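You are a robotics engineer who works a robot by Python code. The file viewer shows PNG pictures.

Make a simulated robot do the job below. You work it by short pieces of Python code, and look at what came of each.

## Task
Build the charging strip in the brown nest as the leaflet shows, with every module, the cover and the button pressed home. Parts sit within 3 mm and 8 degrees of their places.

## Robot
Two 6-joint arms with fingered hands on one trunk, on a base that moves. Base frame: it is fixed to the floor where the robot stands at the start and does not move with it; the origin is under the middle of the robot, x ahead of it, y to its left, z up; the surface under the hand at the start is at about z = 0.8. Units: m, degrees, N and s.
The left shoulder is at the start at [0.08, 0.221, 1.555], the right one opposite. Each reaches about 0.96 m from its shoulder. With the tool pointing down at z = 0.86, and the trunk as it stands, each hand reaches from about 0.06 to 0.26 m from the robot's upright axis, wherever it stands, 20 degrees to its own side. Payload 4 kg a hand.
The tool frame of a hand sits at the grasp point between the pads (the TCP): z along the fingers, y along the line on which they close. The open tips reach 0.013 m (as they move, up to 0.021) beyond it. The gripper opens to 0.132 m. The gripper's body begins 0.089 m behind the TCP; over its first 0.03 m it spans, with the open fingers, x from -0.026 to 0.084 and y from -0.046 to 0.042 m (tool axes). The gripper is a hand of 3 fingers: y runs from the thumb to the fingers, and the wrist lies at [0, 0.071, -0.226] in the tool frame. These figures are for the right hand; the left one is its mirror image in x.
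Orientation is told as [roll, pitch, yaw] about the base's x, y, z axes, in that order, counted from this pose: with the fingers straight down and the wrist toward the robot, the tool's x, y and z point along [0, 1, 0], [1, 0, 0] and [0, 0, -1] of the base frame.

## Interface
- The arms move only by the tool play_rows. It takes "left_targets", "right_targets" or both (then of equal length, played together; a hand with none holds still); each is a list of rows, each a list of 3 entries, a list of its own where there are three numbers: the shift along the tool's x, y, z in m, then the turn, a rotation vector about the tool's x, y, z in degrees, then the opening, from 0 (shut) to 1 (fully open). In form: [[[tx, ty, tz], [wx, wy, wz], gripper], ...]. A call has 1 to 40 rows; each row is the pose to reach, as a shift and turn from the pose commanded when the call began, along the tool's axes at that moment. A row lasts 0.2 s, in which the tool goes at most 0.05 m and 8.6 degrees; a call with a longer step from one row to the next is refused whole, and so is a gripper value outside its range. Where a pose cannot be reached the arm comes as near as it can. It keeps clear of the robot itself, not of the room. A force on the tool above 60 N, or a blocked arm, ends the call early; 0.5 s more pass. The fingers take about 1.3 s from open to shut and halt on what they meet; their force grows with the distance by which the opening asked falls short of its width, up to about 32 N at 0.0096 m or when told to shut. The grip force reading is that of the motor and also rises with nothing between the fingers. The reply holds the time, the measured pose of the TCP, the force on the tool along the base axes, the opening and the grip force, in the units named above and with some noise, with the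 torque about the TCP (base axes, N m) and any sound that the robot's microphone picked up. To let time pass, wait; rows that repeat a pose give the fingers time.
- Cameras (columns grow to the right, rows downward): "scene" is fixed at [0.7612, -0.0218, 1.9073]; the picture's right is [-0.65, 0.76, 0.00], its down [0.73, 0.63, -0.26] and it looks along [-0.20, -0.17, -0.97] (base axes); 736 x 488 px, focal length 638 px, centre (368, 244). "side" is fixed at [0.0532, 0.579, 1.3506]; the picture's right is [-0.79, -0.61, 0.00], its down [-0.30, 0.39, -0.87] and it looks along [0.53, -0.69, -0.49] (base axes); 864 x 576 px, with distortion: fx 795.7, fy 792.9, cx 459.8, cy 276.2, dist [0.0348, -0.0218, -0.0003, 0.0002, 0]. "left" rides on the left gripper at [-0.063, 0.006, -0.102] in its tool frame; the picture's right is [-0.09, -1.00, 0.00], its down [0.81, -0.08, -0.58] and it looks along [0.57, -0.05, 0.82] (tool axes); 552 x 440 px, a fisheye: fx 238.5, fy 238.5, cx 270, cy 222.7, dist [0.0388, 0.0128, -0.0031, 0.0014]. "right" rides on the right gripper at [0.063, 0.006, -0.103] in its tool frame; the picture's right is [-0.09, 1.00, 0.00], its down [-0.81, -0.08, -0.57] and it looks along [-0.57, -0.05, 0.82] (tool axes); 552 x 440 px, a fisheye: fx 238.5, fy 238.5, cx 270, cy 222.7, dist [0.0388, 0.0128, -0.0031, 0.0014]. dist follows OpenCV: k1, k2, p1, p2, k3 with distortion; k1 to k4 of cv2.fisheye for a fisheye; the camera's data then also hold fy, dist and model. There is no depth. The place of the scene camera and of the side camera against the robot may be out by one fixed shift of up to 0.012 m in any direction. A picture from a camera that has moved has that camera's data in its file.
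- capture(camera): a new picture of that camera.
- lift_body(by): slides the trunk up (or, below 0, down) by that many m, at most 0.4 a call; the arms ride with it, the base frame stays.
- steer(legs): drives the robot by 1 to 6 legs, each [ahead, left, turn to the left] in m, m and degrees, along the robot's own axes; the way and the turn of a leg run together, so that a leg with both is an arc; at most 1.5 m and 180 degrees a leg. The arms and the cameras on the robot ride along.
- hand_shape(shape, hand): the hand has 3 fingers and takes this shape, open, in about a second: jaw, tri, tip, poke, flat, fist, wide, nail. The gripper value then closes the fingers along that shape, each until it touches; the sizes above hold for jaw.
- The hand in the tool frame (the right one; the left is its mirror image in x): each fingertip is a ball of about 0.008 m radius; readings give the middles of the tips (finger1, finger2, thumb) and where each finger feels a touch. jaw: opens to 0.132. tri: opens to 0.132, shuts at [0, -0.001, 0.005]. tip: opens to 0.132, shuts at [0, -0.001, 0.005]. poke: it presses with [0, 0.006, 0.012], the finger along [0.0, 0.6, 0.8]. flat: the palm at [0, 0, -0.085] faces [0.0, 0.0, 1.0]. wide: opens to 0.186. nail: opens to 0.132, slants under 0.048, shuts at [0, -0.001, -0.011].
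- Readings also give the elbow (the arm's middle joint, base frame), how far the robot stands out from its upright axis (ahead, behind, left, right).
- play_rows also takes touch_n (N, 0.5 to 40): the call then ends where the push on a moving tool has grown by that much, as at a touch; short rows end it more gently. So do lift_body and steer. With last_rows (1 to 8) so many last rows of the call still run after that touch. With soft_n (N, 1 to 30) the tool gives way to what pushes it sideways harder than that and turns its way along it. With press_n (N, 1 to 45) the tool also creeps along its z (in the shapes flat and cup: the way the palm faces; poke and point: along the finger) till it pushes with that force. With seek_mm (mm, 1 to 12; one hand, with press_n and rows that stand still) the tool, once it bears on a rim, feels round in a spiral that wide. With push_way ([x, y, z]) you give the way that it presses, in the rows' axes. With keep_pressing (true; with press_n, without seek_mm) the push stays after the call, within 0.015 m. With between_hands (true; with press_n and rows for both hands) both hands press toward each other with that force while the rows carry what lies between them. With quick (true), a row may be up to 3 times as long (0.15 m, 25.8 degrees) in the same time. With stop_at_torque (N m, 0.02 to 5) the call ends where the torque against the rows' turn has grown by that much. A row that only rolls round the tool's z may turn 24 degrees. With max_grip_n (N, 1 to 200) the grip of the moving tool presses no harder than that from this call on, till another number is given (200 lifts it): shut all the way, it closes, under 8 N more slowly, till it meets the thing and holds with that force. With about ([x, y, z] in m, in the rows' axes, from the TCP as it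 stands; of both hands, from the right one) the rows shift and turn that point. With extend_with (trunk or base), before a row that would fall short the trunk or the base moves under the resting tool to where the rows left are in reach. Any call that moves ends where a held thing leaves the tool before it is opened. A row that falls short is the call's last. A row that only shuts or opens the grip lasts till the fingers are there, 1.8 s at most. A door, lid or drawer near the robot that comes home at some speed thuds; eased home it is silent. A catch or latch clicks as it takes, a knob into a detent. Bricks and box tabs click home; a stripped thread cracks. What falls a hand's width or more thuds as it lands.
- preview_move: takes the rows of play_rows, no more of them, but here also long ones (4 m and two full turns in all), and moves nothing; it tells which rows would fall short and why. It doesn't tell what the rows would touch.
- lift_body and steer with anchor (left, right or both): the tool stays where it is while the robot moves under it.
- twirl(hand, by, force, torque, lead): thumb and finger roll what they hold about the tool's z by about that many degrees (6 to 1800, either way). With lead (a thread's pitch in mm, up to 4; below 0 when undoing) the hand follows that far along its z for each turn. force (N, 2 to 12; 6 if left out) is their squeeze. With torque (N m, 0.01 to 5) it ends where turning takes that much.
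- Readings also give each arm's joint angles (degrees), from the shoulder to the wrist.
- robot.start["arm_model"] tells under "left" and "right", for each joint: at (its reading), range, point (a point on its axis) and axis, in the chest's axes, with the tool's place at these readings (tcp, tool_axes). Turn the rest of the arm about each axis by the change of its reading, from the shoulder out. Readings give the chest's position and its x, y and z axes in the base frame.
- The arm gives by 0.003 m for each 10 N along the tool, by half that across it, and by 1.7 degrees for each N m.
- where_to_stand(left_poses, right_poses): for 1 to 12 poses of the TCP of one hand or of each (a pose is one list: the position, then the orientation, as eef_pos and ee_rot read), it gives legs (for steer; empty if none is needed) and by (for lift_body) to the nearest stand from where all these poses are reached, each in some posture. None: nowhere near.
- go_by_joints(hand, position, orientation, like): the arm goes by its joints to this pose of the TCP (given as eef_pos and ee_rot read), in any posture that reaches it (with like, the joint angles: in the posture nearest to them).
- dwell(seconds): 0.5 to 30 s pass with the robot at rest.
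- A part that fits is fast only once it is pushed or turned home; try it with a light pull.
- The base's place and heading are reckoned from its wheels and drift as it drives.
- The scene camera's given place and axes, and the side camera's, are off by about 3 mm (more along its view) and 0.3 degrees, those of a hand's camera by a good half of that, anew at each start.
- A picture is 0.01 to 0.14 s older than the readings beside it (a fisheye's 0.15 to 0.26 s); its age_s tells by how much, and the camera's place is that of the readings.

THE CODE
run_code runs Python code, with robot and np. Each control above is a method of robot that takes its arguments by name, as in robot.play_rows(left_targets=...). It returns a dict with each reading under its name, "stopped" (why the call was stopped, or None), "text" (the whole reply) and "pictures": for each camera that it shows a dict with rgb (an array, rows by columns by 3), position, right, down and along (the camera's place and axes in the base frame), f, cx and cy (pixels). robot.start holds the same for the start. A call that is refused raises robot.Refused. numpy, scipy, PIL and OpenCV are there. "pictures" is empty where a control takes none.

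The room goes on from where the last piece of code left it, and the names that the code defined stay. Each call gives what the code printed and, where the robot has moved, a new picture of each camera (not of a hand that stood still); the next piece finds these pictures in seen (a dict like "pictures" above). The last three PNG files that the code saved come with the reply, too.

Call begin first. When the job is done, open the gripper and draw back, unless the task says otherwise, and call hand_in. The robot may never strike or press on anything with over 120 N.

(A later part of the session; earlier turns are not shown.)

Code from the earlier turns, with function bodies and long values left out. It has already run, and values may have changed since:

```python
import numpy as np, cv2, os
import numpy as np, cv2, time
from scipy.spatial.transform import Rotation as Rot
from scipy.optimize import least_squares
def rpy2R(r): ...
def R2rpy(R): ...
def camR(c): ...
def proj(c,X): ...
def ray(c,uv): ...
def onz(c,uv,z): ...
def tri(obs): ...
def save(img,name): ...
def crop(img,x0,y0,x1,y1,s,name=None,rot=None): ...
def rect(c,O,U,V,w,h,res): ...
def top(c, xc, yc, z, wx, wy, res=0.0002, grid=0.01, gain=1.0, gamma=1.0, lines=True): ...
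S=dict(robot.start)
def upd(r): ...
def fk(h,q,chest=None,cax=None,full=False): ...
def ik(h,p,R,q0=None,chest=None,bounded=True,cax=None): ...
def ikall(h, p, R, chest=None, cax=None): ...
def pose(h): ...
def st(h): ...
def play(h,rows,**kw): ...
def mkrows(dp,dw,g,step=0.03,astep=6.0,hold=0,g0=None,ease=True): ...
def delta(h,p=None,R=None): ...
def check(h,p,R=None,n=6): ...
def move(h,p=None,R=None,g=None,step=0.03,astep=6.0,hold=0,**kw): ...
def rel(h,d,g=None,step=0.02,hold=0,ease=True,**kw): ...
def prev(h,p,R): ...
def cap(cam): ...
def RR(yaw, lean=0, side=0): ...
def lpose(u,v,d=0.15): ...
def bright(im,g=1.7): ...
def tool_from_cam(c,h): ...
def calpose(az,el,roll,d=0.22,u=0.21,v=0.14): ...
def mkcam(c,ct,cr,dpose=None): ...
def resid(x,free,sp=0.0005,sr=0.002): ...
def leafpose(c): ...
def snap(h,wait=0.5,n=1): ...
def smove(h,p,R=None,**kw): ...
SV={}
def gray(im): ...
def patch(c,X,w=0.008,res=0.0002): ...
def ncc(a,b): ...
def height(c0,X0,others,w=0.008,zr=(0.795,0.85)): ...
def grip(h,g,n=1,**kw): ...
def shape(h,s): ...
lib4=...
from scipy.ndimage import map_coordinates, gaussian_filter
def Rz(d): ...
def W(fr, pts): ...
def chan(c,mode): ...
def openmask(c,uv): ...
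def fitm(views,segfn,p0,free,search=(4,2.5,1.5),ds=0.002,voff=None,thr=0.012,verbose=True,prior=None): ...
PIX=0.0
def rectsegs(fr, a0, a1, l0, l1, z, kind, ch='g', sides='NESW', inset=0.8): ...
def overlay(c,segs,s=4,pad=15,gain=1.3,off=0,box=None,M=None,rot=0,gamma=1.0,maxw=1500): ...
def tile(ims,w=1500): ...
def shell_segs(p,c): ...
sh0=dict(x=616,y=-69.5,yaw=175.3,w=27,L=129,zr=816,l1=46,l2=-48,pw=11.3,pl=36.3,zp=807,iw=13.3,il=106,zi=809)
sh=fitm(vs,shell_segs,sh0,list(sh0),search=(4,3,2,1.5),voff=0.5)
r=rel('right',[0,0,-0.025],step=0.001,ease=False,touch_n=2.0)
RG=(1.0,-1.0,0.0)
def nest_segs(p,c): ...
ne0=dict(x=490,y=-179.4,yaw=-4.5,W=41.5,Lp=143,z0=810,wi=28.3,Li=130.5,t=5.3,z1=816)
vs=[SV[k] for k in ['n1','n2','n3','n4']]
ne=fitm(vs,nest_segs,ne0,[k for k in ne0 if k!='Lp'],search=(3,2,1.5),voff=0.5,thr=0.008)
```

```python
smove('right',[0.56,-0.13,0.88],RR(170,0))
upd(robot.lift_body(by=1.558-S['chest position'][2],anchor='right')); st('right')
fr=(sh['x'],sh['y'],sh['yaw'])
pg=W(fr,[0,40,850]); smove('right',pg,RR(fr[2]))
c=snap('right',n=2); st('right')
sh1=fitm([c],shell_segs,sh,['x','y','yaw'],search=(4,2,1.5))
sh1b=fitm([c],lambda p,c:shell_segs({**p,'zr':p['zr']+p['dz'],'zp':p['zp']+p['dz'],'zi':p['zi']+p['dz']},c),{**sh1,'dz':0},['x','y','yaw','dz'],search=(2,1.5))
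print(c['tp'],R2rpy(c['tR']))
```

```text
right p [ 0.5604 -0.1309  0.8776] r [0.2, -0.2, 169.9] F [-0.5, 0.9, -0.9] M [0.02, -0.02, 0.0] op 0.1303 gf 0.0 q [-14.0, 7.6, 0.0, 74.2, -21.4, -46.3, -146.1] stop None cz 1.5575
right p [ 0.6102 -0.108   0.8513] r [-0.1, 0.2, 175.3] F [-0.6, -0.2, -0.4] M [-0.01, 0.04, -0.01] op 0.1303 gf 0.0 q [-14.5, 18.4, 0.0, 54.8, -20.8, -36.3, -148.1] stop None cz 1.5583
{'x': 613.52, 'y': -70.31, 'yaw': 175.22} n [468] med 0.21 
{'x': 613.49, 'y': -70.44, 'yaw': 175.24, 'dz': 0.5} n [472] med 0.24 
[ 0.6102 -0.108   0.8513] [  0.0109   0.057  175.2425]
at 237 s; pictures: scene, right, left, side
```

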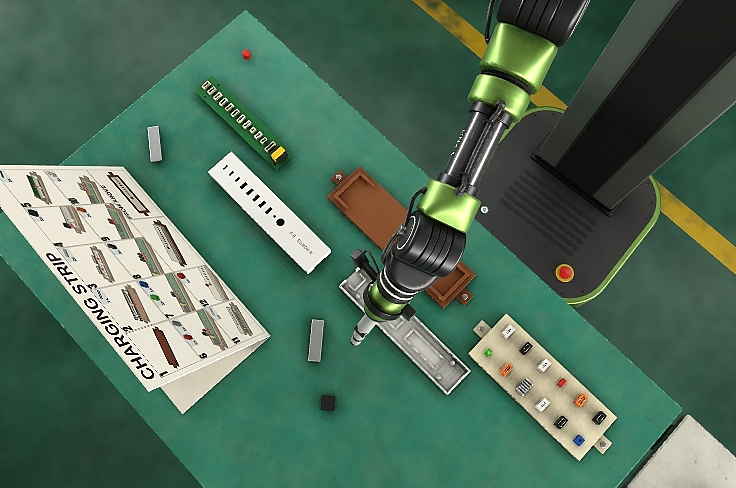

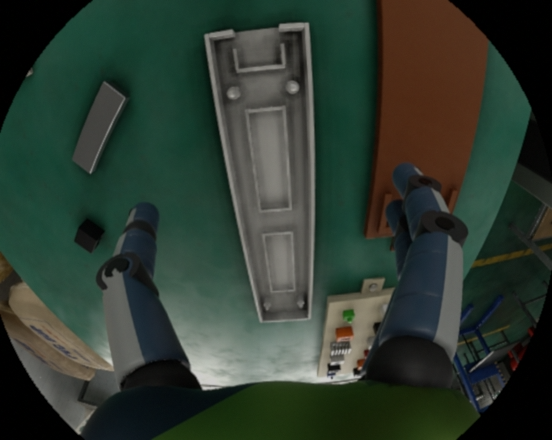

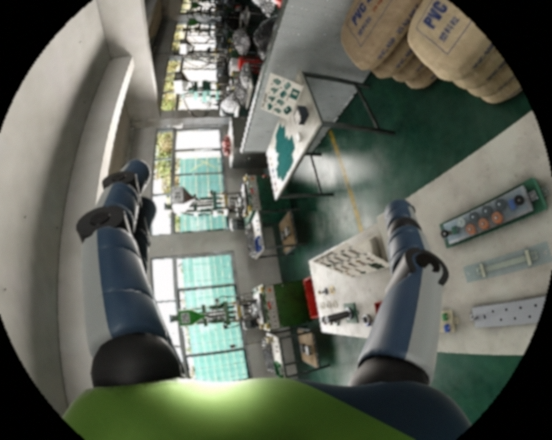

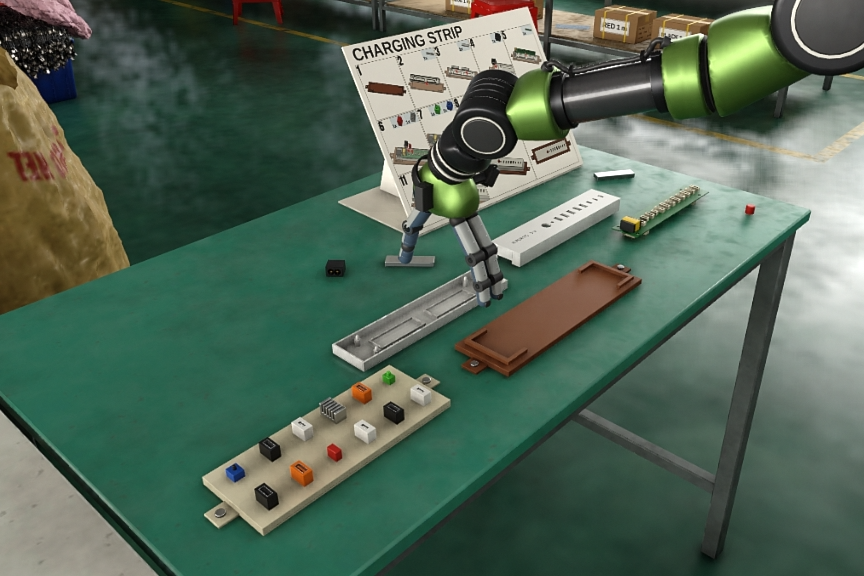

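```python
def stt(h):
    print(h,'p',np.array(S[h+'_eef_pos']),'r',S[h+'_ee_rot'],'F',S.get(h+'_mean force') or S[h+'_force'],'M',S[h+'_moment'],'op',S[h+'_opening'],'gf',S[h+'_grasp_force'],'\n   tips',S[h+'_fingertips'],'touch',S.get(h+'_touch'),'cz',S['chest position'][2], {k:v for k,v in S.items() if 'sound' in k or 'hear' in k})
def upd(r):
    for k in [k for k in S if 'touch' in k or 'mean' in k or 'sound' in k or 'hear' in k]: S.pop(k)
    for k,v in r.items():
        if k!='pictures': S[k]=v
    for ln in r.get('text','').split('\n'):
        if any(w in ln for w in ('sound','click','thud','heard','crack','seek','felt','slid','left the')): print('>>',ln)
    return r
fr=(sh1['x'],sh1['y'],sh1['yaw'])
smove('right',W(fr,[0,45,832]),RR(fr[2]),g=0.56,hold=2)
smove('right',W(fr,[0,45,816.8]),RR(fr[2]),step=0.005,touch_n=3); stt('right')
grip('right',0.0,1,max_grip_n=16); upd(robot.dwell(seconds=0.5)); stt('right')
cA=snap('right')
rel('right',[0,0,0.012],step=0.004); cB=snap('right'); stt('right')
```

```text
right p [ 0.6107 -0.1157  0.818 ] r [-0.1, 0.2, 175.3] F [1.2, -0.3, -0.2] M [-0.01, 0.03, 0.02] op 0.0731 gf 0.1 
   tips [[0.0114, 0.0438, 0.0049], [-0.0115, 0.0431, 0.0049], [0.0001, -0.0442, 0.0039]] touch None cz 1.5583 {}
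right p [ 0.6106 -0.1157  0.8177] r [-0.1, 0.2, 175.3] F [-0.08, -0.13, 0.01] M [-0.02, 0.01, -0.01] op 0.0518 gf 15.6 
   tips [[0.0121, 0.0339, 0.0051], [-0.0114, 0.0343, 0.0049], [0.0, -0.0335, 0.0027]] touch [[0.0116, 0.0278, 0.0056], [-0.0118, 0.028, 0.0044], [-0.0006, -0.0283, 0.0027]] cz 1.5583 {}
right p [ 0.6117 -0.1158  0.8288] r [-0.1, 0.2, 175.3] F [0.4, 0.1, -0.6] M [-0.02, -0.02, -0.01] op 0.0518 gf 15.5 
   tips [[0.0121, 0.0339, 0.0051], [-0.0114, 0.0343, 0.0049], [0.0, -0.0335, 0.0027]] touch None cz 1.5583 {}
at 245 s; pictures: scene, right, side
```

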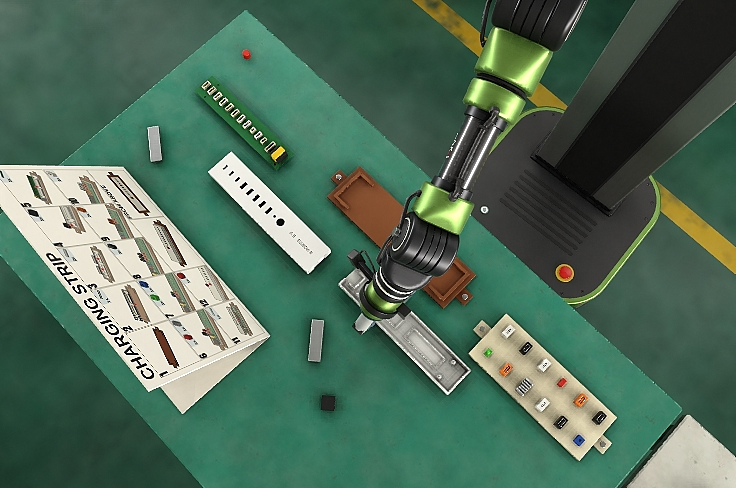

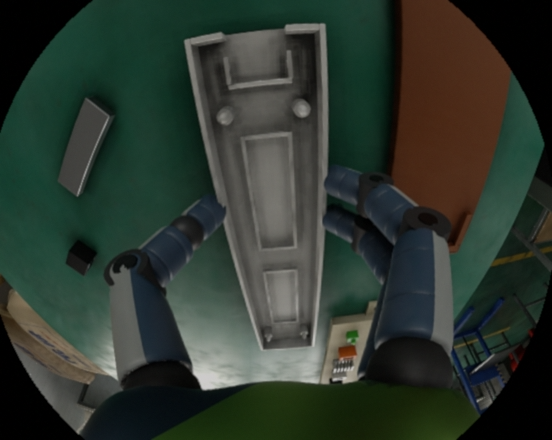

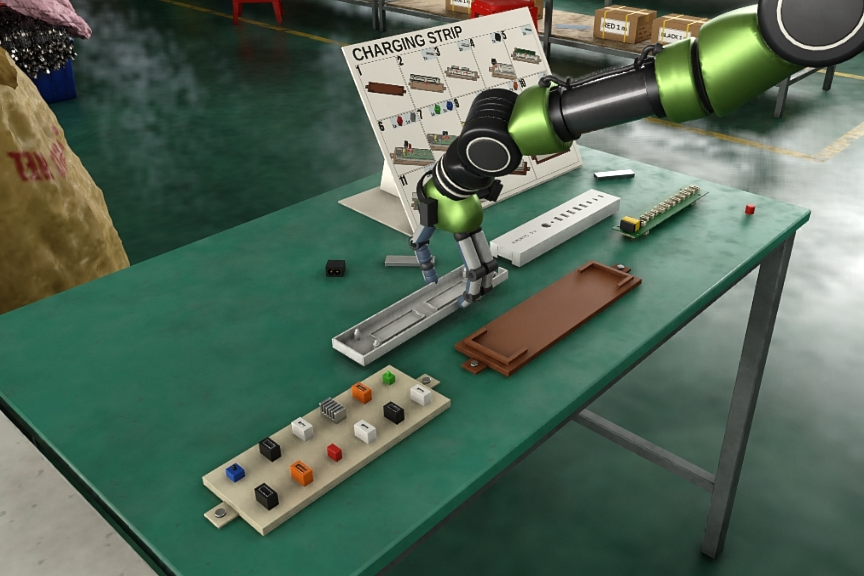

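```python
def frR(fr):
    return Rz(fr[2]) if len(fr)==3 else Rz(fr[2])@Rot.from_euler('xy',[fr[4],fr[5]],degrees=True).as_matrix()
def W(fr,pts):
    return np.array(pts,float)/1000@frR(fr).T+np.array([fr[0],fr[1],fr[3] if len(fr)>3 else 0])/1000
def FR(p): return (p['x'],p['y'],p['yaw'],p['z'],p.get('ta',0),p.get('tl',0))
P6=['x','y','yaw','z','ta','tl']
SH=dict(w=26.8,L=128.8,zr=14,l1=44.7,l2=-50.2,pw=11.43,pl=36.3,zp=5.5,iw=13.35,il=105.95,zi=8.4)
def shell_segs(p,c):
    fr=FR(p); s=[]; p={**SH,**p}
    s+=rectsegs(fr,-p['w'],p['w'],-p['L'],p['L'],p['zr'],2,sides='EWS',inset=3)
    for sg in(1,-1): s+=rectsegs(fr,*sorted((sg*12,sg*p['w'])),-p['L'],p['L'],p['zr'],2,sides='N',inset=2.5)
    for lc in (p['l1'],p['l2']): s+=rectsegs(fr,-p['pw'],p['pw'],lc-p['pl'],lc+p['pl'],p['zp'],2,inset=2)
    s+=rectsegs(fr,-p['iw'],p['iw'],p['il'],p['il']+13,p['zi'],2,sides='SEW',inset=2)
    return s
def fingermask(c,r=0.0095):
    m=np.zeros(c['rgb'].shape[:2],np.uint8); m[372:]=1
    for i,t in enumerate(c['tips']):
        sg=1 if i<2 else -1; y=abs(t[1])
        kn=np.array([t[0],sg*min(0.036+0.36*y+0.004,0.07),-0.046]); bs=np.array([t[0],sg*0.033,-0.09])
        for A,B,rr in [(t,kn,r),(kn,bs,r+0.003)]:
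            for k in np.linspace(0,1,14):
                X=c['tp']+c['tR']@(A+(B-A)*k); uv=proj(c,X); d=np.linalg.norm(X-c['position'])
                cv2.circle(m,(int(uv[0]),int(uv[1])),int(245*(rr+0.003*np.sin(k*np.pi/2))/d+2),1,-1)
    c['mask']=m>0; return c
def intool(p,c):
    fr=FR(p); return c['tR'].T@(W(fr,[0,0,0])-c['tp']), c['tR'].T@frR(fr)
def fromtool(t,Rt,c):
    o=(c['tp']+c['tR']@t)*1000; R=c['tR']@Rt
    ta,tl,yaw=Rot.from_matrix(R).as_euler('xyz',degrees=True)
    return dict(x=o[0],y=o[1],z=o[2],yaw=yaw,ta=ta,tl=tl)
for c in (cA,cB): fingermask(c)
a=fitm([cA],shell_segs,dict(x=sh1['x'],y=sh1['y'],yaw=sh1['yaw'],z=801,ta=0,tl=0),P6,search=(3,2,1.5))
b=fitm([cB],shell_segs,fromtool(*intool(a,cA),cB),P6,search=(4,2,1.5))
print(intool(a,cA)[0],intool(b,cB)[0])
im=overlay(cB,shell_segs(b,cB),2.5,box=(90,0,470,400)); mk=crop(cB['mask'].astype(np.uint8)*255,90,0,470,400,2.5)>128; im[mk,0]//=2
save(im,'a.png')
```

```text
{'x': 614.14, 'y': -69.74, 'yaw': 175.24, 'z': 803.81, 'ta': 0.83, 'tl': 0.48} n [438] med 0.18 
{'x': 615.25, 'y': -70.2, 'yaw': 175.26, 'z': 813.72, 'ta': 2.4, 'tl': 0.48} n [436] med 0.17 
[-0.0461  0.0003  0.0138] [-0.0458  0.0003  0.015 ]
at 245 s; pictures: a.png
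```

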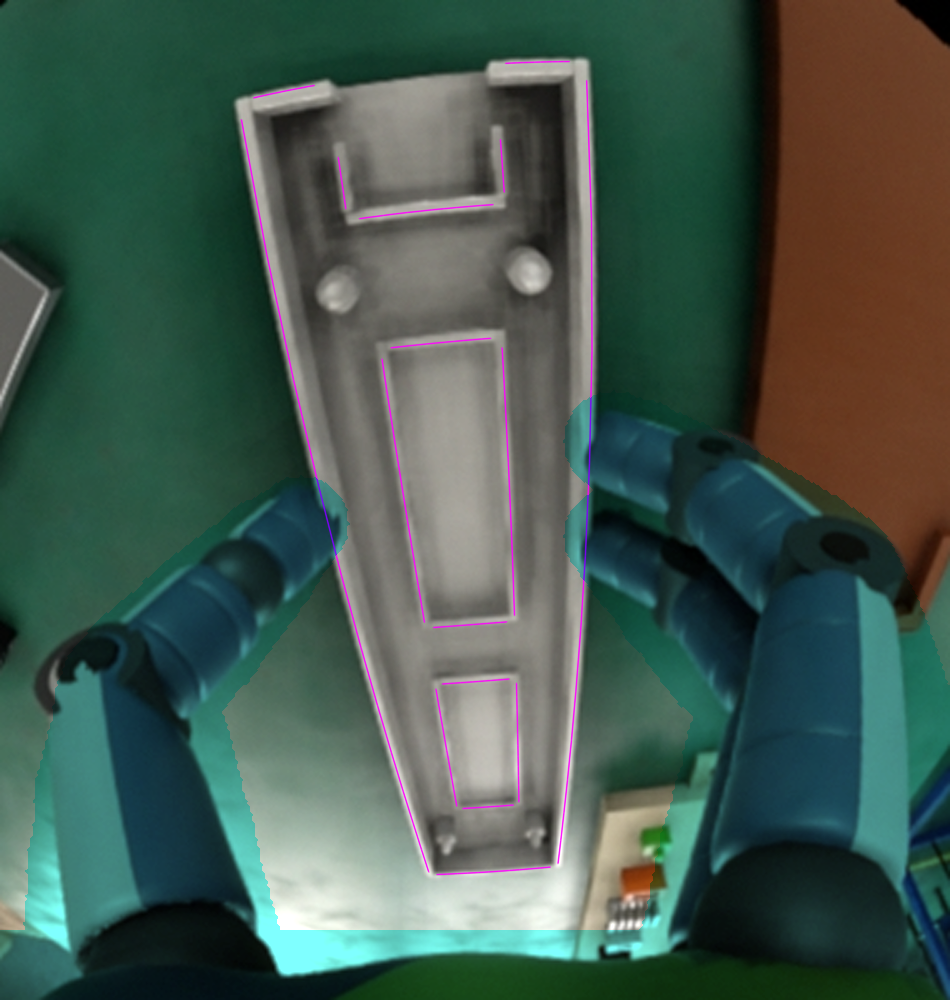

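```python
smove('right',[0.60,-0.115,0.868],RR(175),step=0.015)
smove('right',[0.52,-0.12,0.868],RR(86),step=0.02,astep=5)
c=fingermask(snap('right')); b2=fitm([c],shell_segs,fromtool(*intool(b,cB),c),P6,search=(4,2,1.5)); stt('right')
smove('right',[0.505,-0.135,0.862],RR(30),step=0.02,astep=5)
smove('right',[0.4944,-0.134,0.85],RR(-4.4),step=0.02,astep=5)
cC=fingermask(snap('right',n=2)); b3=fitm([cC],shell_segs,fromtool(*intool(b2,c),cC),P6,search=(4,2,1.5)); st('right')
print(intool(b3,cC)[0])
```

```text
{'x': 563.69, 'y': -121.33, 'yaw': 86.31, 'z': 853.44, 'ta': 3.0, 'tl': 0.29} n [414] med 0.24 
right p [ 0.5183 -0.1188  0.8686] r [0.1, 0.0, 86.3] F [0.1, 0.1, -0.7] M [-0.03, 0.02, 0.03] op 0.0518 gf 16.1 
   tips [[0.0121, 0.0339, 0.0051], [-0.0114, 0.0343, 0.0049], [0.0, -0.0335, 0.0027]] touch None cz 1.5583 {}
{'x': 490.14, 'y': -178.06, 'yaw': -4.41, 'z': 834.23, 'ta': 3.26, 'tl': -0.22} n [426] med 0.18 
right p [ 0.4935 -0.1337  0.85  ] r [0.0, 0.1, -4.4] F [-0.7, -0.2, 0.0] M [0.05, -0.01, -0.01] op 0.0514 gf 16.3 q [-9.4, 22.5, 0.0, 48.1, 9.4, -109.4, 13.8] stop None cz 1.5583
[-0.0445  0.0001  0.0157]
at 258 s; pictures: scene, right, side
```

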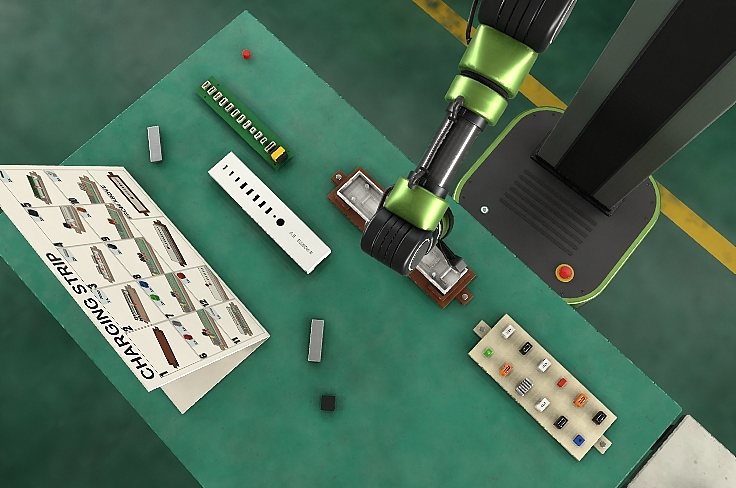

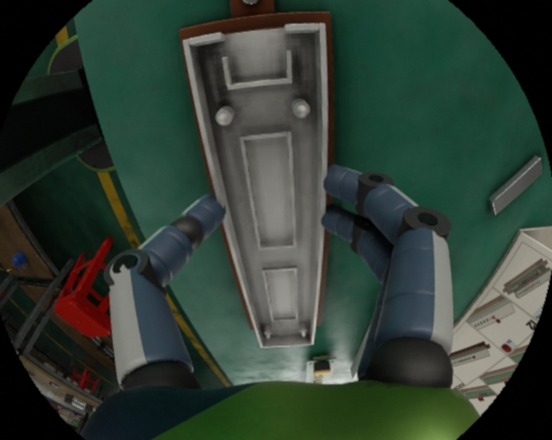

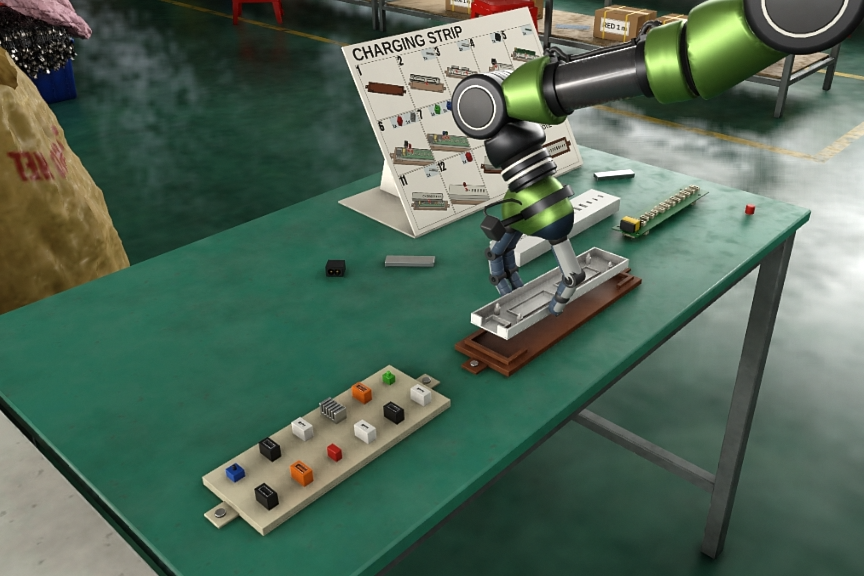

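```python
def plate_segs(p,c):
    fr=(p['x'],p['y'],p['yaw']); cp=Rz(-fr[2])@(c['position']*1000-[fr[0],fr[1],0]); s=[]
    for sd,vis in [('E',cp[0]<p['W']),('W',cp[0]>-p['W']),('N',cp[1]<p['Lp']),('S',cp[1]>-p['Lp'])]:
        z=p['z0'] if vis else 801
        if sd in 'EW': s+=rectsegs(fr,-p['W'],p['W'],-p['Lp'],p['Lp'],z,1,RG,sides=sd,inset=3)
        else:
            s+=rectsegs(fr,13,p['W'],-p['Lp'],p['Lp'],z,1,RG,sides=sd,inset=2)+rectsegs(fr,-p['W'],-13,-p['Lp'],p['Lp'],z,1,RG,sides=sd,inset=2)
    return s
vs=[SV[k] for k in ['n1','n2','n3','n4']]
ne['Lp']=145
ne=fitm(vs,lambda p,c:plate_segs(p,c)+nest_segs(p,c)[2:],ne,list(ne0),search=(3,2,1.5),voff=0.5,thr=0.008)
def boxmask(c,fr,a,l,z0,z1,grow=2):
    pts=[]
    for z in (z0,z1):
        for A,B in [((-a,-l),(a,-l)),((a,-l),(a,l)),((a,l),(-a,l)),((-a,l),(-a,-l))]:
            pts+=[[A[0]+(B[0]-A[0])*k,A[1]+(B[1]-A[1])*k,z] for k in np.linspace(0,1,15)]
    uv=proj(c,W(fr,pts)); m=np.zeros(c['rgb'].shape[:2],np.uint8)
    cv2.fillPoly(m,[uv[:60].round().astype(np.int32)],1); cv2.fillPoly(m,[uv[60:].round().astype(np.int32)],1)
    for i in range(60): cv2.line(m,tuple(uv[i].round().astype(int)),tuple(uv[60+i].round().astype(int)),1,3)
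    return cv2.dilate(m,np.ones((2*grow+1,2*grow+1),np.uint8))>0
def relpose(obj,ref,pts):
    fr=(ref['x'],ref['y'],ref['yaw']); X=W(FR(obj),pts)*1000
    return ((X-[fr[0],fr[1],0])@Rz(fr[2])).round(2)
def look_shell(prev,cprev):
    c=fingermask(snap('right',n=2)); b=fitm([c],shell_segs,fromtool(*intool(prev,cprev),c),P6,search=(4,2,1.5))
    c2=dict(c); c2['mask']=c['mask']|boxmask(c,FR(b),28,130,0,14)
    n=fitm([c2],plate_segs,ne,['x','y','yaw'],search=(3,2,1.5))
    print('ends rel nest',relpose(b,n,[[0,130,0],[0,-130,0]]).tolist())
    save(overlay(c,shell_segs(b,c)+plate_segs(n,c),2.5,box=(130,0,420,400),gain=1.5),'a.png')
    return c,b,n
rel('right',[0.0007,0.001,-0.010],step=0.004)
cD,b4,n4=look_shell(b3,cC)
```

```text
{'x': 490.94, 'y': -179.23, 'yaw': -4.41, 'W': 42.41, 'Lp': 145.94, 'z0': 807.53, 'wi': 28.29, 'Li': 130.65, 't': 6.03, 'z1': 813.39} n [411, 525, 239, 525] med 0.17 [[0.6, 0.2, 0.6], [0.3, 0.1, 0.1], [-0.5, -0.1, -0.1], [-0.3, -0.2, -1.2]]
{'x': 491.47, 'y': -178.24, 'yaw': -4.55, 'z': 823.26, 'ta': 3.25, 'tl': -0.36} n [417] med 0.17 
{'x': 489.5, 'y': -181.68, 'yaw': -4.51} n [260] med 0.25 
ends rel nest [[1.72, 133.38, 830.62], [1.67, -126.21, 815.9]]
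at 261 s; pictures: scene, right, side, a.png
```

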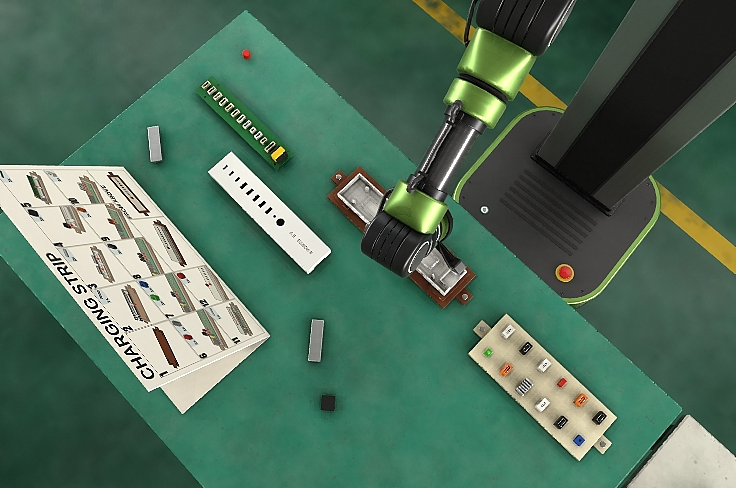

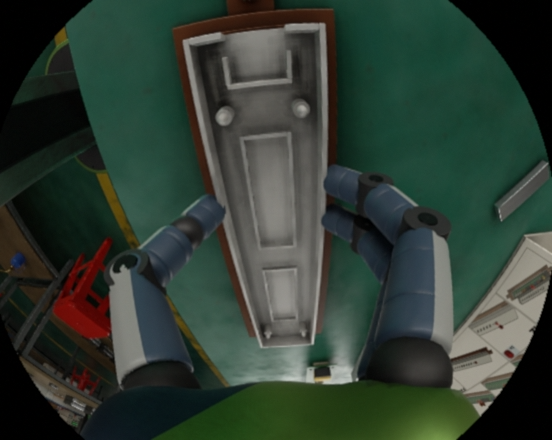

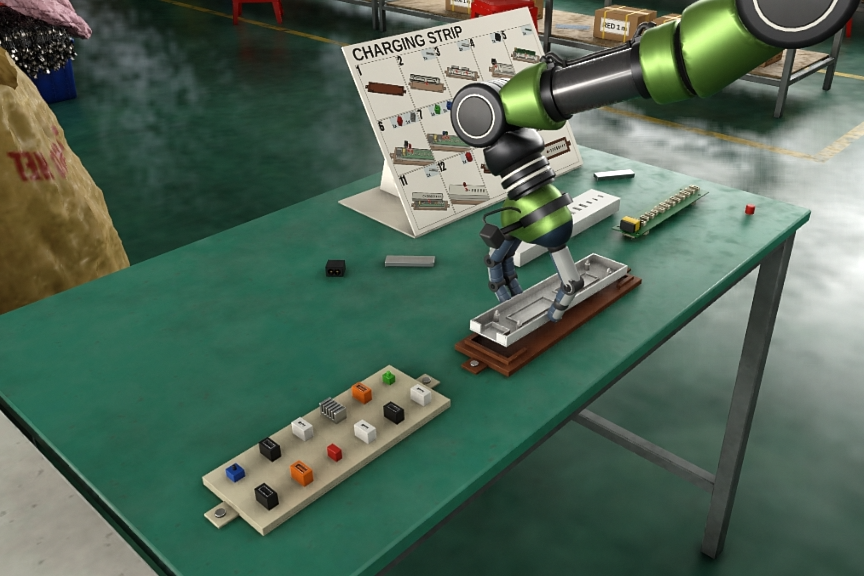

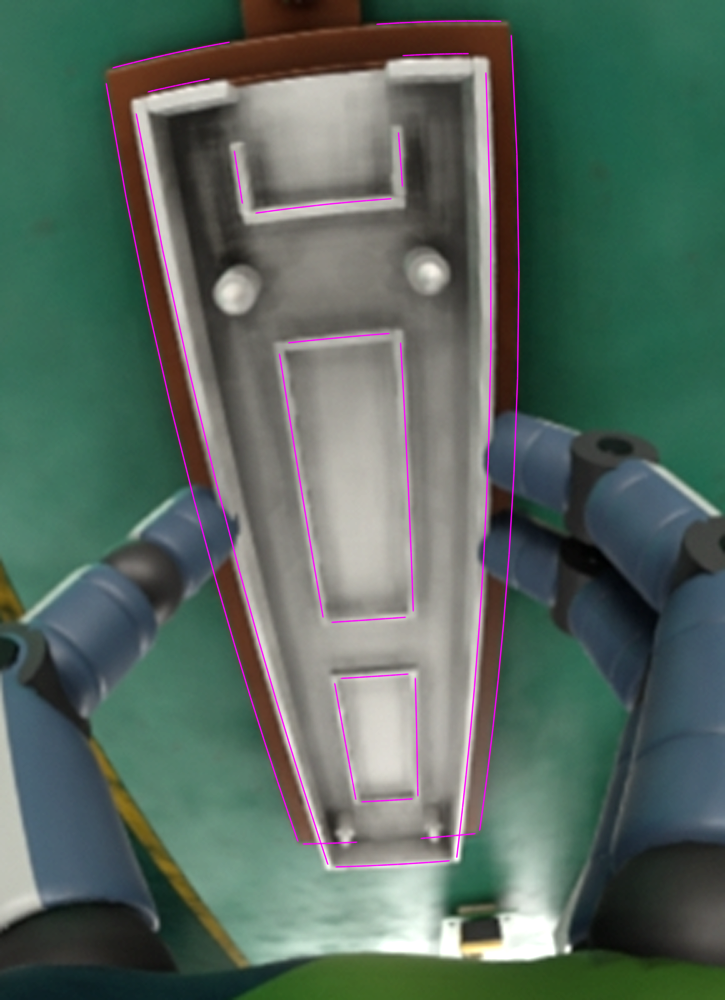

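```python
def shell_segs(p,c):
    fr=FR(p); s=[]; p={**SH,**p}; cp=frR(fr).T@(c['position']-W(fr,[0,0,0]))*1000; b=0.15
    for sd,vis in [('E',cp[0]<27),('W',cp[0]>-27),('S',cp[1]>-129),('N',cp[1]<129)]:
        w,L,k=(28+b,130+b,1) if vis else (26.8,128.8,2)
        if sd!='N': s+=rectsegs(fr,-w,w,-L,L,14,k,sides=sd,inset=3)
        else:
            for sg in(1,-1): s+=rectsegs(fr,*sorted((sg*12,sg*w)),-L,L,14,k,sides='N',inset=2.5)
    for lc in (p['l1'],p['l2']): s+=rectsegs(fr,-p['pw'],p['pw'],lc-p['pl'],lc+p['pl'],p['zp'],2,inset=2)
    s+=rectsegs(fr,-p['iw'],p['iw'],p['il'],p['il']+13,p['zi'],2,sides='SEW',inset=2)
    return s
t=fitm([cD],shell_segs,b4,P6,search=(3,2,1.5)); print(relpose(t,n4,[[0,130,0],[0,-130,0]]).tolist())
t2=fitm([cD],shell_segs,{**SH,**t},P6+['l1','l2','pl','il'],search=(2,1.5))
NR=Rz(-4.45)
rel('right',NR@[-0.0017,0,0],hold=1)
cE,b5,n5=look_shell(t,cD)
```

```text
{'x': 491.38, 'y': -178.97, 'yaw': -4.53, 'z': 822.0, 'ta': 2.41, 'tl': -0.86} n [416] med 0.14 
[[1.62, 132.74, 827.47], [1.69, -127.03, 816.54]]
{'x': 491.15, 'y': -180.75, 'yaw': -4.51, 'z': 821.62, 'ta': 2.54, 'tl': -0.23, 'l1': 46.06, 'l2': -49.09, 'pl': 36.44, 'il': 108.28} n [422] med 0.09 
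{'x': 490.6, 'y': -179.55, 'yaw': -4.37, 'z': 821.65, 'ta': 2.46, 'tl': -0.03} n [428] med 0.11 
{'x': 488.58, 'y': -195.27, 'yaw': -4.4} n [233] med 0.17 
ends rel nest [[0.75, 145.71, 827.24], [0.86, -114.05, 816.07]]
at 262 s; pictures: scene, side, a.png
```

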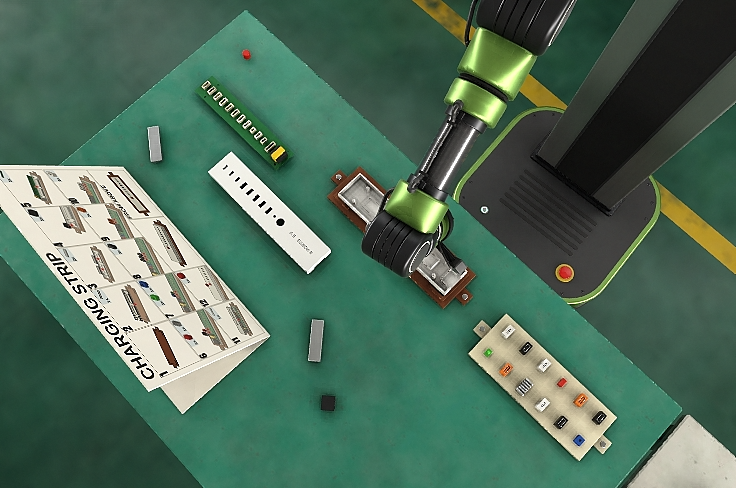

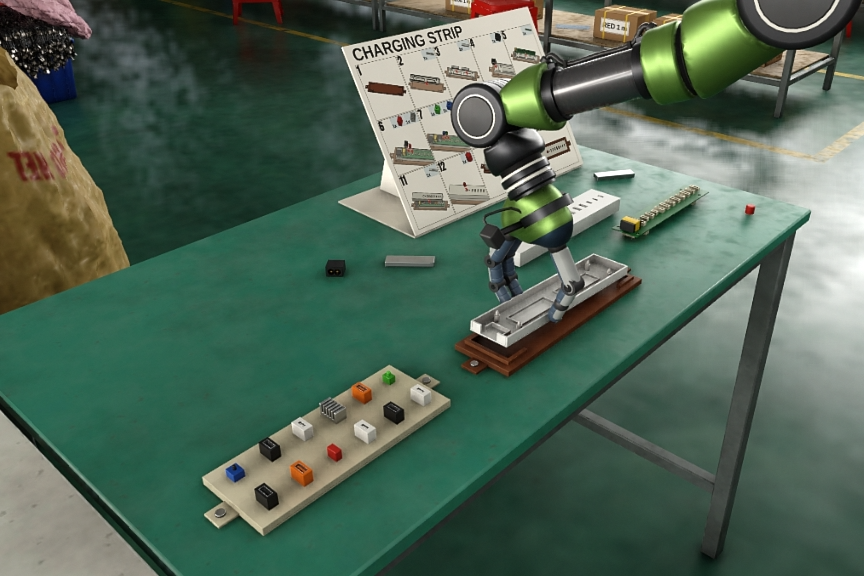

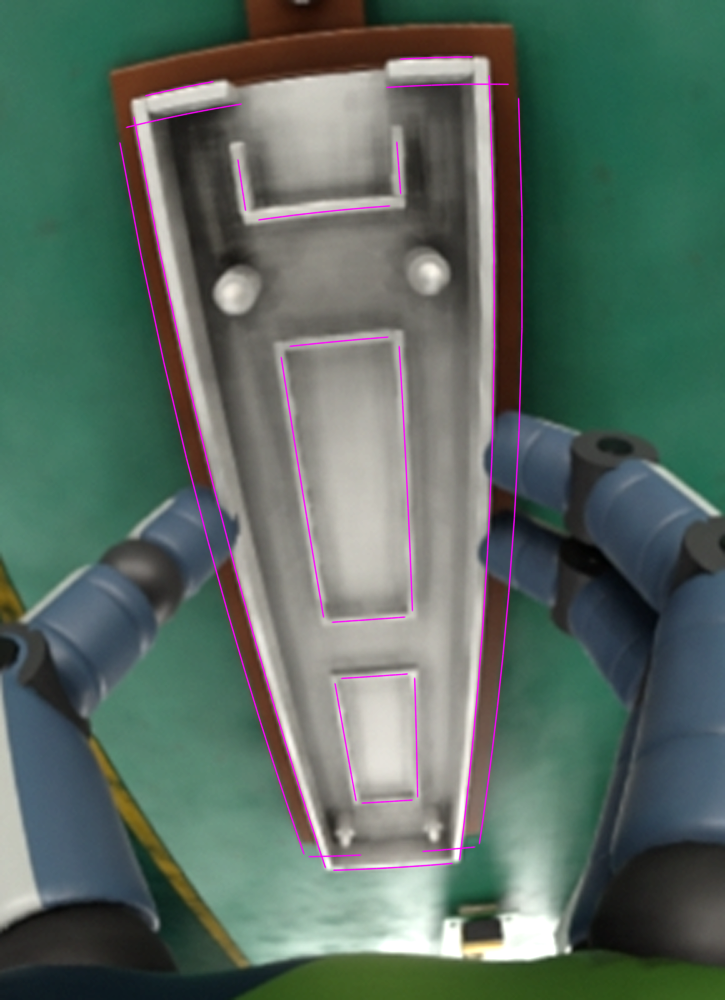

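```python
vs=[SV[k] for k in ['s1','s2','s3','s4','n2']]
m=fitm(vs,shell_segs,{**SH,**dict(x=613.65,y=-69.55,yaw=175.3,z=801)},['x','y','yaw','z','l1','l2','pl','pw','il','iw','zp','zi'],search=(3,2,1.5),voff=0.7)
for k in ['l1','l2','pl','pw','il','iw','zp','zi']: SH[k]=m[k]
def look_shell(prev,cprev,n0,c=None):
    if c is None: c=fingermask(snap('right',n=2))
    b=fitm([c],shell_segs,fromtool(*intool(prev,cprev),c),P6,search=(4,2,1.5))
    c2=dict(c); c2['mask']=c['mask']|boxmask(c,FR(b),28,130,0,14)
    n=fitm([c2],plate_segs,n0,['x','y','yaw'],search=(6,3,1.5),prior={'y':3,'x':3})
    print('ends rel nest',relpose(b,n,[[0,130,0],[0,-130,0]]).tolist(),c['tp'])
    save(overlay(c,shell_segs(b,c)+plate_segs(n,c),2.0,box=(130,0,420,400),gain=1.5),'a.png')
    return c,b,n
cE,b5,n5=look_shell(b5,cE,n4,cE)
```

```text
{'x': 614.18, 'y': -69.13, 'yaw': 175.29, 'z': 800.78, 'l1': 45.02, 'l2': -50.0, 'pl': 36.37, 'pw': 11.45, 'il': 106.34, 'iw': 13.36, 'zp': 5.38, 'zi': 8.07} n [433, 463, 261, 480, 402] med 0.13 [[-0.6, 0.6, -0.0], [-0.7, 2.1, 0.2], [1.0, -0.0, -0.2], [0.5, -0.8, 0.5], [-0.0, -0.8, -0.5]]
{'x': 490.61, 'y': -179.66, 'yaw': -4.38, 'z': 821.73, 'ta': 2.48, 'tl': -0.18} n [419] med 0.1 
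{'x': 489.61, 'y': -182.01, 'yaw': -4.39} n [262] med 0.24 
ends rel nest [[0.79, 132.3, 827.35], [0.85, -127.46, 816.11]] [ 0.4942 -0.1337  0.839 ]
at 262 s; pictures: a.png
```

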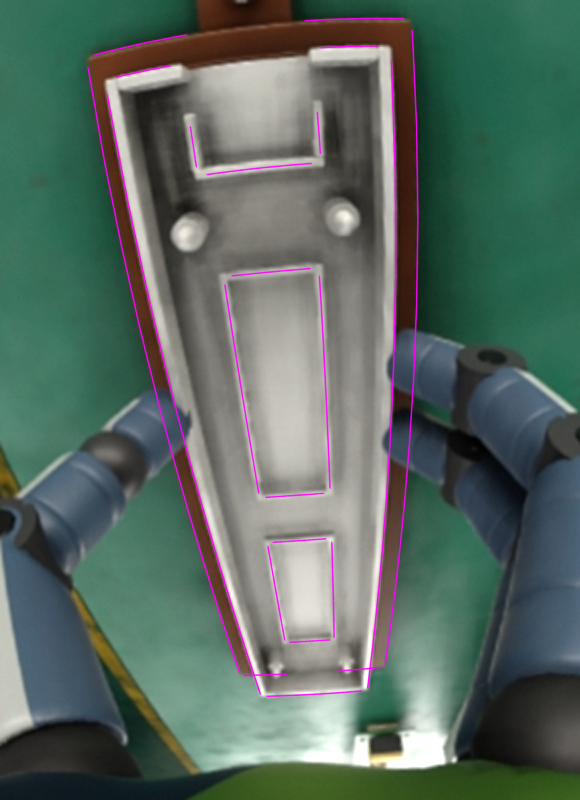

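```python
rel('right',NR@[-0.0008,0,0],hold=1)
cE,b5,n5=look_shell(b5,cE,n5)
rel('right',[0,0,-0.007],step=0.001,ease=False,touch_n=3); stt('right')
cE,b5,n5=look_shell(b5,cE,n5)
```

```text
{'x': 489.4, 'y': -178.65, 'yaw': -4.41, 'z': 822.61, 'ta': 2.51, 'tl': -0.25} n [424] med 0.1 
{'x': 489.3, 'y': -181.09, 'yaw': -4.42} n [258] med 0.14 
ends rel nest [[-0.14, 132.32, 828.3], [-0.03, -127.43, 816.93]] [ 0.493  -0.1327  0.8399]
right p [ 0.4928 -0.133   0.8316] r [0.0, 0.2, -4.4] F [0.9, 0.1, -1.1] M [0.0, 0.03, 0.02] op 0.0514 gf 16.3 
   tips [[0.0119, 0.033, 0.0049], [-0.0114, 0.0343, 0.0049], [0.0005, -0.0349, 0.0042]] touch [[0.0106, 0.0273, 0.006], [-0.0125, 0.0281, 0.0046], [0.0, -0.0279, 0.0037]] cz 1.5583 {}
{'x': 489.39, 'y': -179.3, 'yaw': -4.23, 'z': 815.43, 'ta': 1.14, 'tl': -0.08} n [428] med 0.1 
{'x': 490.22, 'y': -181.23, 'yaw': -4.39} n [261] med 0.26 
ends rel nest [[-1.34, 131.84, 818.02], [-0.61, -128.11, 812.83]] [ 0.4929 -0.133   0.8316]
at 265 s; pictures: scene, right, side, a.png
```

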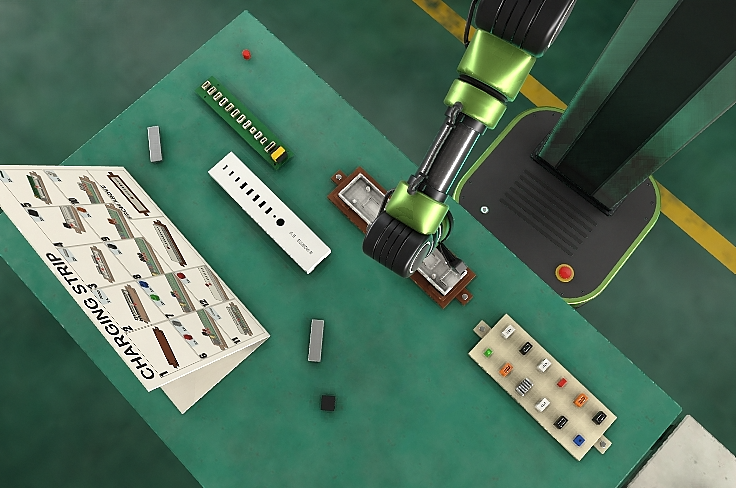

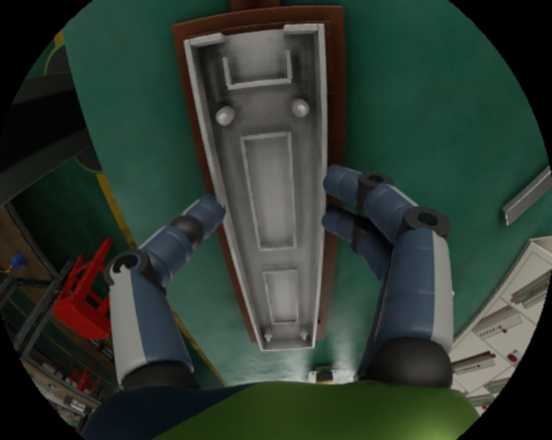

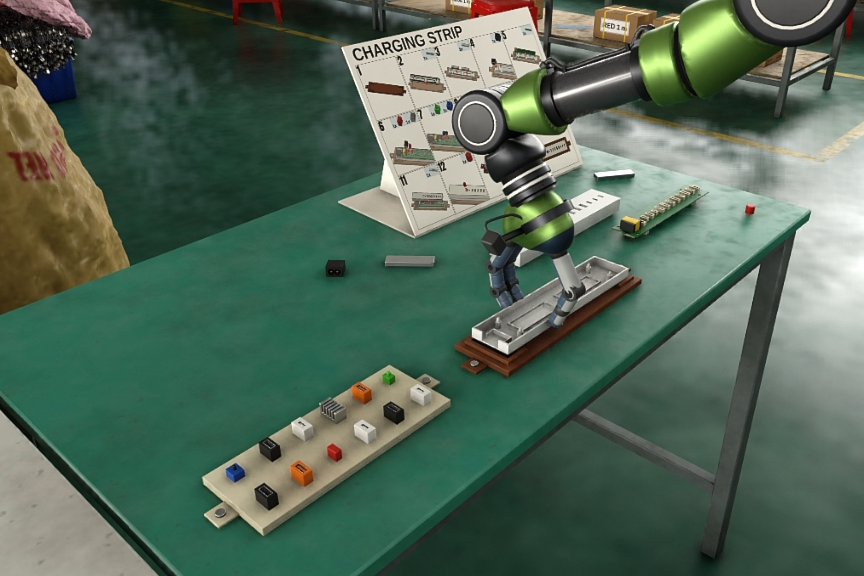

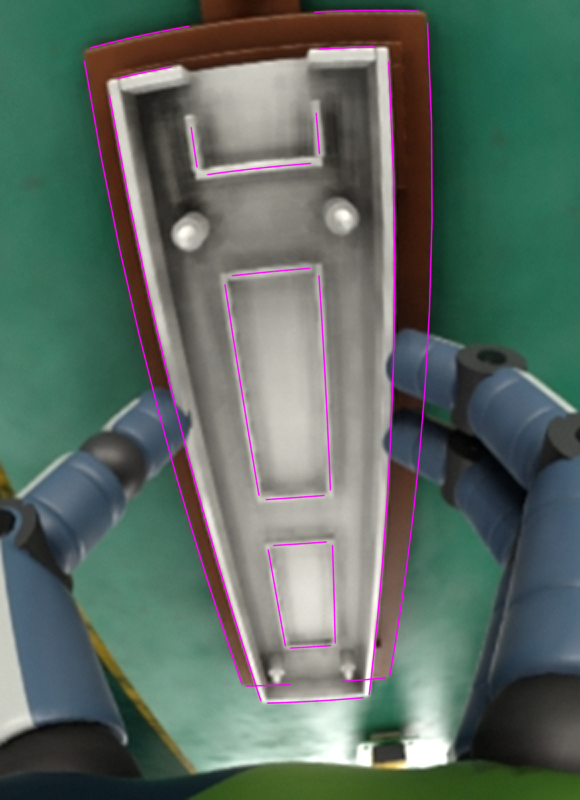

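```python
for i in range(3):
    e=relpose(b5,n5,[[0,130,0],[0,-130,0]]); da=-(e[0,0]*0.67+e[1,0]*0.33)
    if abs(da)<0.25: break
    rel('right',NR@[da/1000,0,0],hold=1)
    cE,b5,n5=look_shell(b5,cE,n5)
stt('right')
```

```text
{'x': 489.2, 'y': -179.47, 'yaw': -4.41, 'z': 815.96, 'ta': 2.44, 'tl': -0.29} n [423] med 0.11 
{'x': 488.61, 'y': -181.63, 'yaw': -4.42} n [258] med 0.19 
ends rel nest [[0.37, 132.07, 821.51], [0.49, -127.69, 810.42]] [ 0.4928 -0.1335  0.8332]
{'x': 488.75, 'y': -178.89, 'yaw': -4.41, 'z': 814.01, 'ta': 2.5, 'tl': -0.11} n [427] med 0.1 
{'x': 488.45, 'y': -180.91, 'yaw': -4.42} n [261] med 0.45 
ends rel nest [[0.12, 131.91, 819.69], [0.17, -127.84, 808.33]] [ 0.4924 -0.1329  0.8313]
right p [ 0.4924 -0.1329  0.8313] r [0.0, 0.1, -4.4] F [0.6, 0.7, -1.2] M [0.03, 0.0, 0.02] op 0.0514 gf 15.7 
   tips [[0.0119, 0.033, 0.0049], [-0.0114, 0.0343, 0.0049], [0.0005, -0.0349, 0.0042]] touch None cz 1.5583 {}
at 267 s; pictures: scene, side, a.png
```

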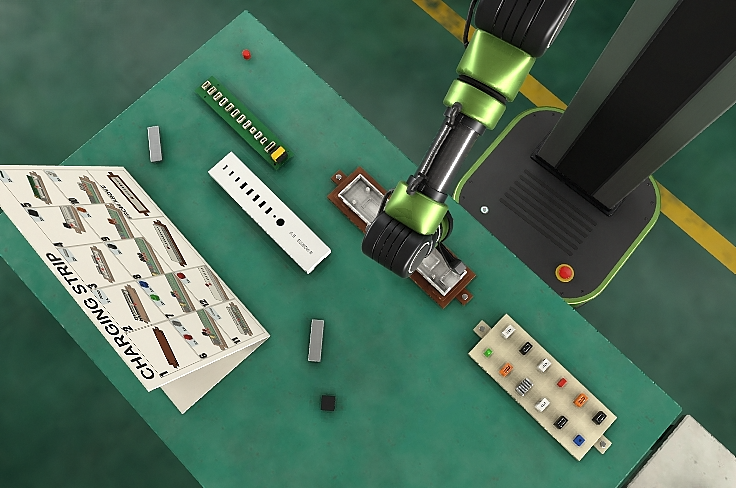

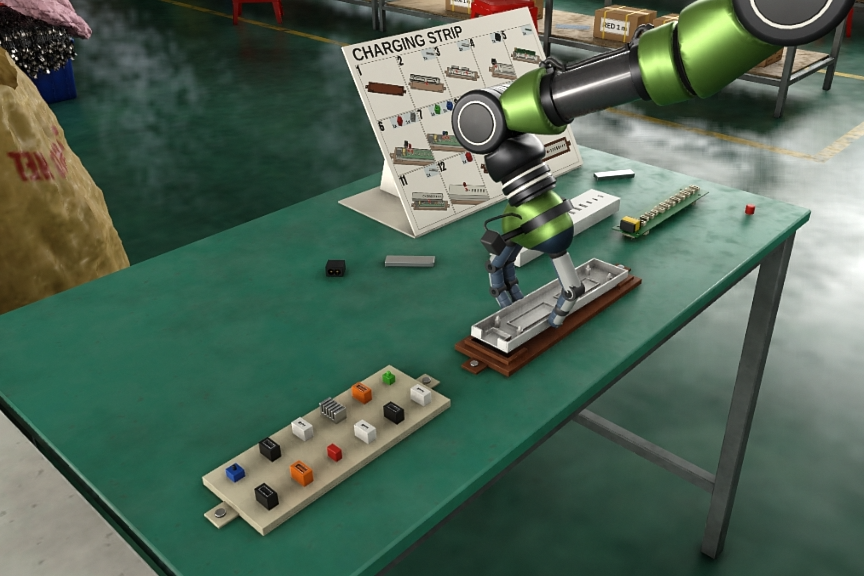

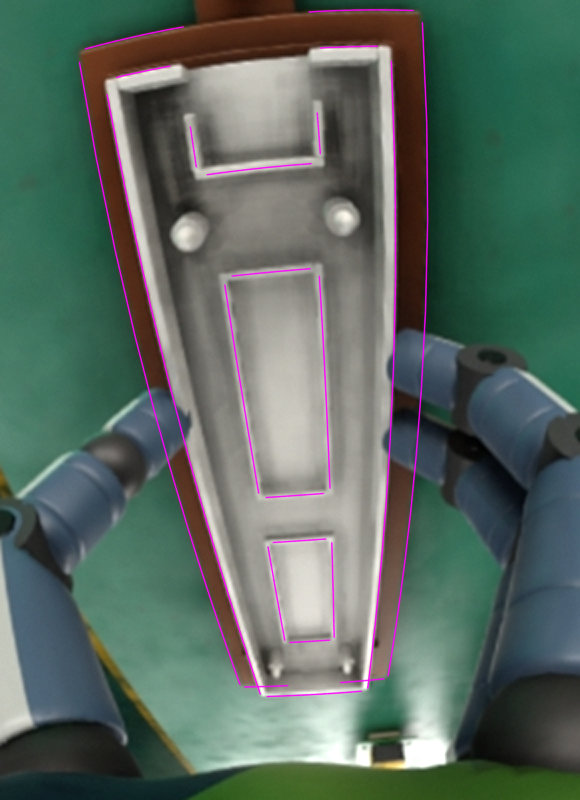

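```python
rel('right',NR@[0,-0.0024,-0.002],step=0.001,ease=False,touch_n=3)
cE,b5,n5=look_shell(b5,cE,n5); stt('right')
e=relpose(b5,n5,[[0,130,0],[0,-130,0]])
rel('right',NR@[-e[0,0]*0.7/1000,0,-0.008],step=0.001,ease=False,touch_n=4); upd(robot.dwell(seconds=0.5)); stt('right')
cE,b5,n5=look_shell(b5,cE,n5)
```

```text
{'x': 490.76, 'y': -180.9, 'yaw': -4.4, 'z': 813.69, 'ta': 1.94, 'tl': -0.13} n [425] med 0.1 
{'x': 490.46, 'y': -181.12, 'yaw': -4.39} n [250] med 0.26 
ends rel nest [[0.29, 130.16, 818.09], [0.27, -129.69, 809.3]] [ 0.4944 -0.1349  0.8305]
right p [ 0.4944 -0.1349  0.8305] r [0.0, 0.1, -4.4] F [-0.4, 0.9, -0.2] M [-0.02, 0.01, -0.01] op 0.0514 gf 15.9 
   tips [[0.0119, 0.033, 0.0049], [-0.0114, 0.0343, 0.0049], [0.0005, -0.0349, 0.0042]] touch None cz 1.5583 {}
right p [ 0.4926 -0.1355  0.8228] r [-0.1, 0.0, -4.4] F [0.01, 1.99, 2.65] M [-0.01, -0.02, 0.03] op 0.0514 gf 16.2 
   tips [[0.0119, 0.033, 0.0049], [-0.0123, 0.0335, 0.0043], [0.0005, -0.0349, 0.0042]] touch [[0.0125, 0.0281, 0.0041], [-0.0118, 0.0273, 0.0053], [-0.0006, -0.0287, 0.0033]] cz 1.5583 {}
{'x': 488.77, 'y': -181.8, 'yaw': -4.53, 'z': 807.99, 'ta': -0.13, 'tl': -0.32} n [434] med 0.12 
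{'x': 488.84, 'y': -182.16, 'yaw': -4.56} n [247] med 0.55 
ends rel nest [[-0.17, 130.35, 807.69], [-0.03, -129.65, 808.3]] [ 0.4926 -0.1355  0.8228]
at 272 s; pictures: scene, right, side, a.png
```

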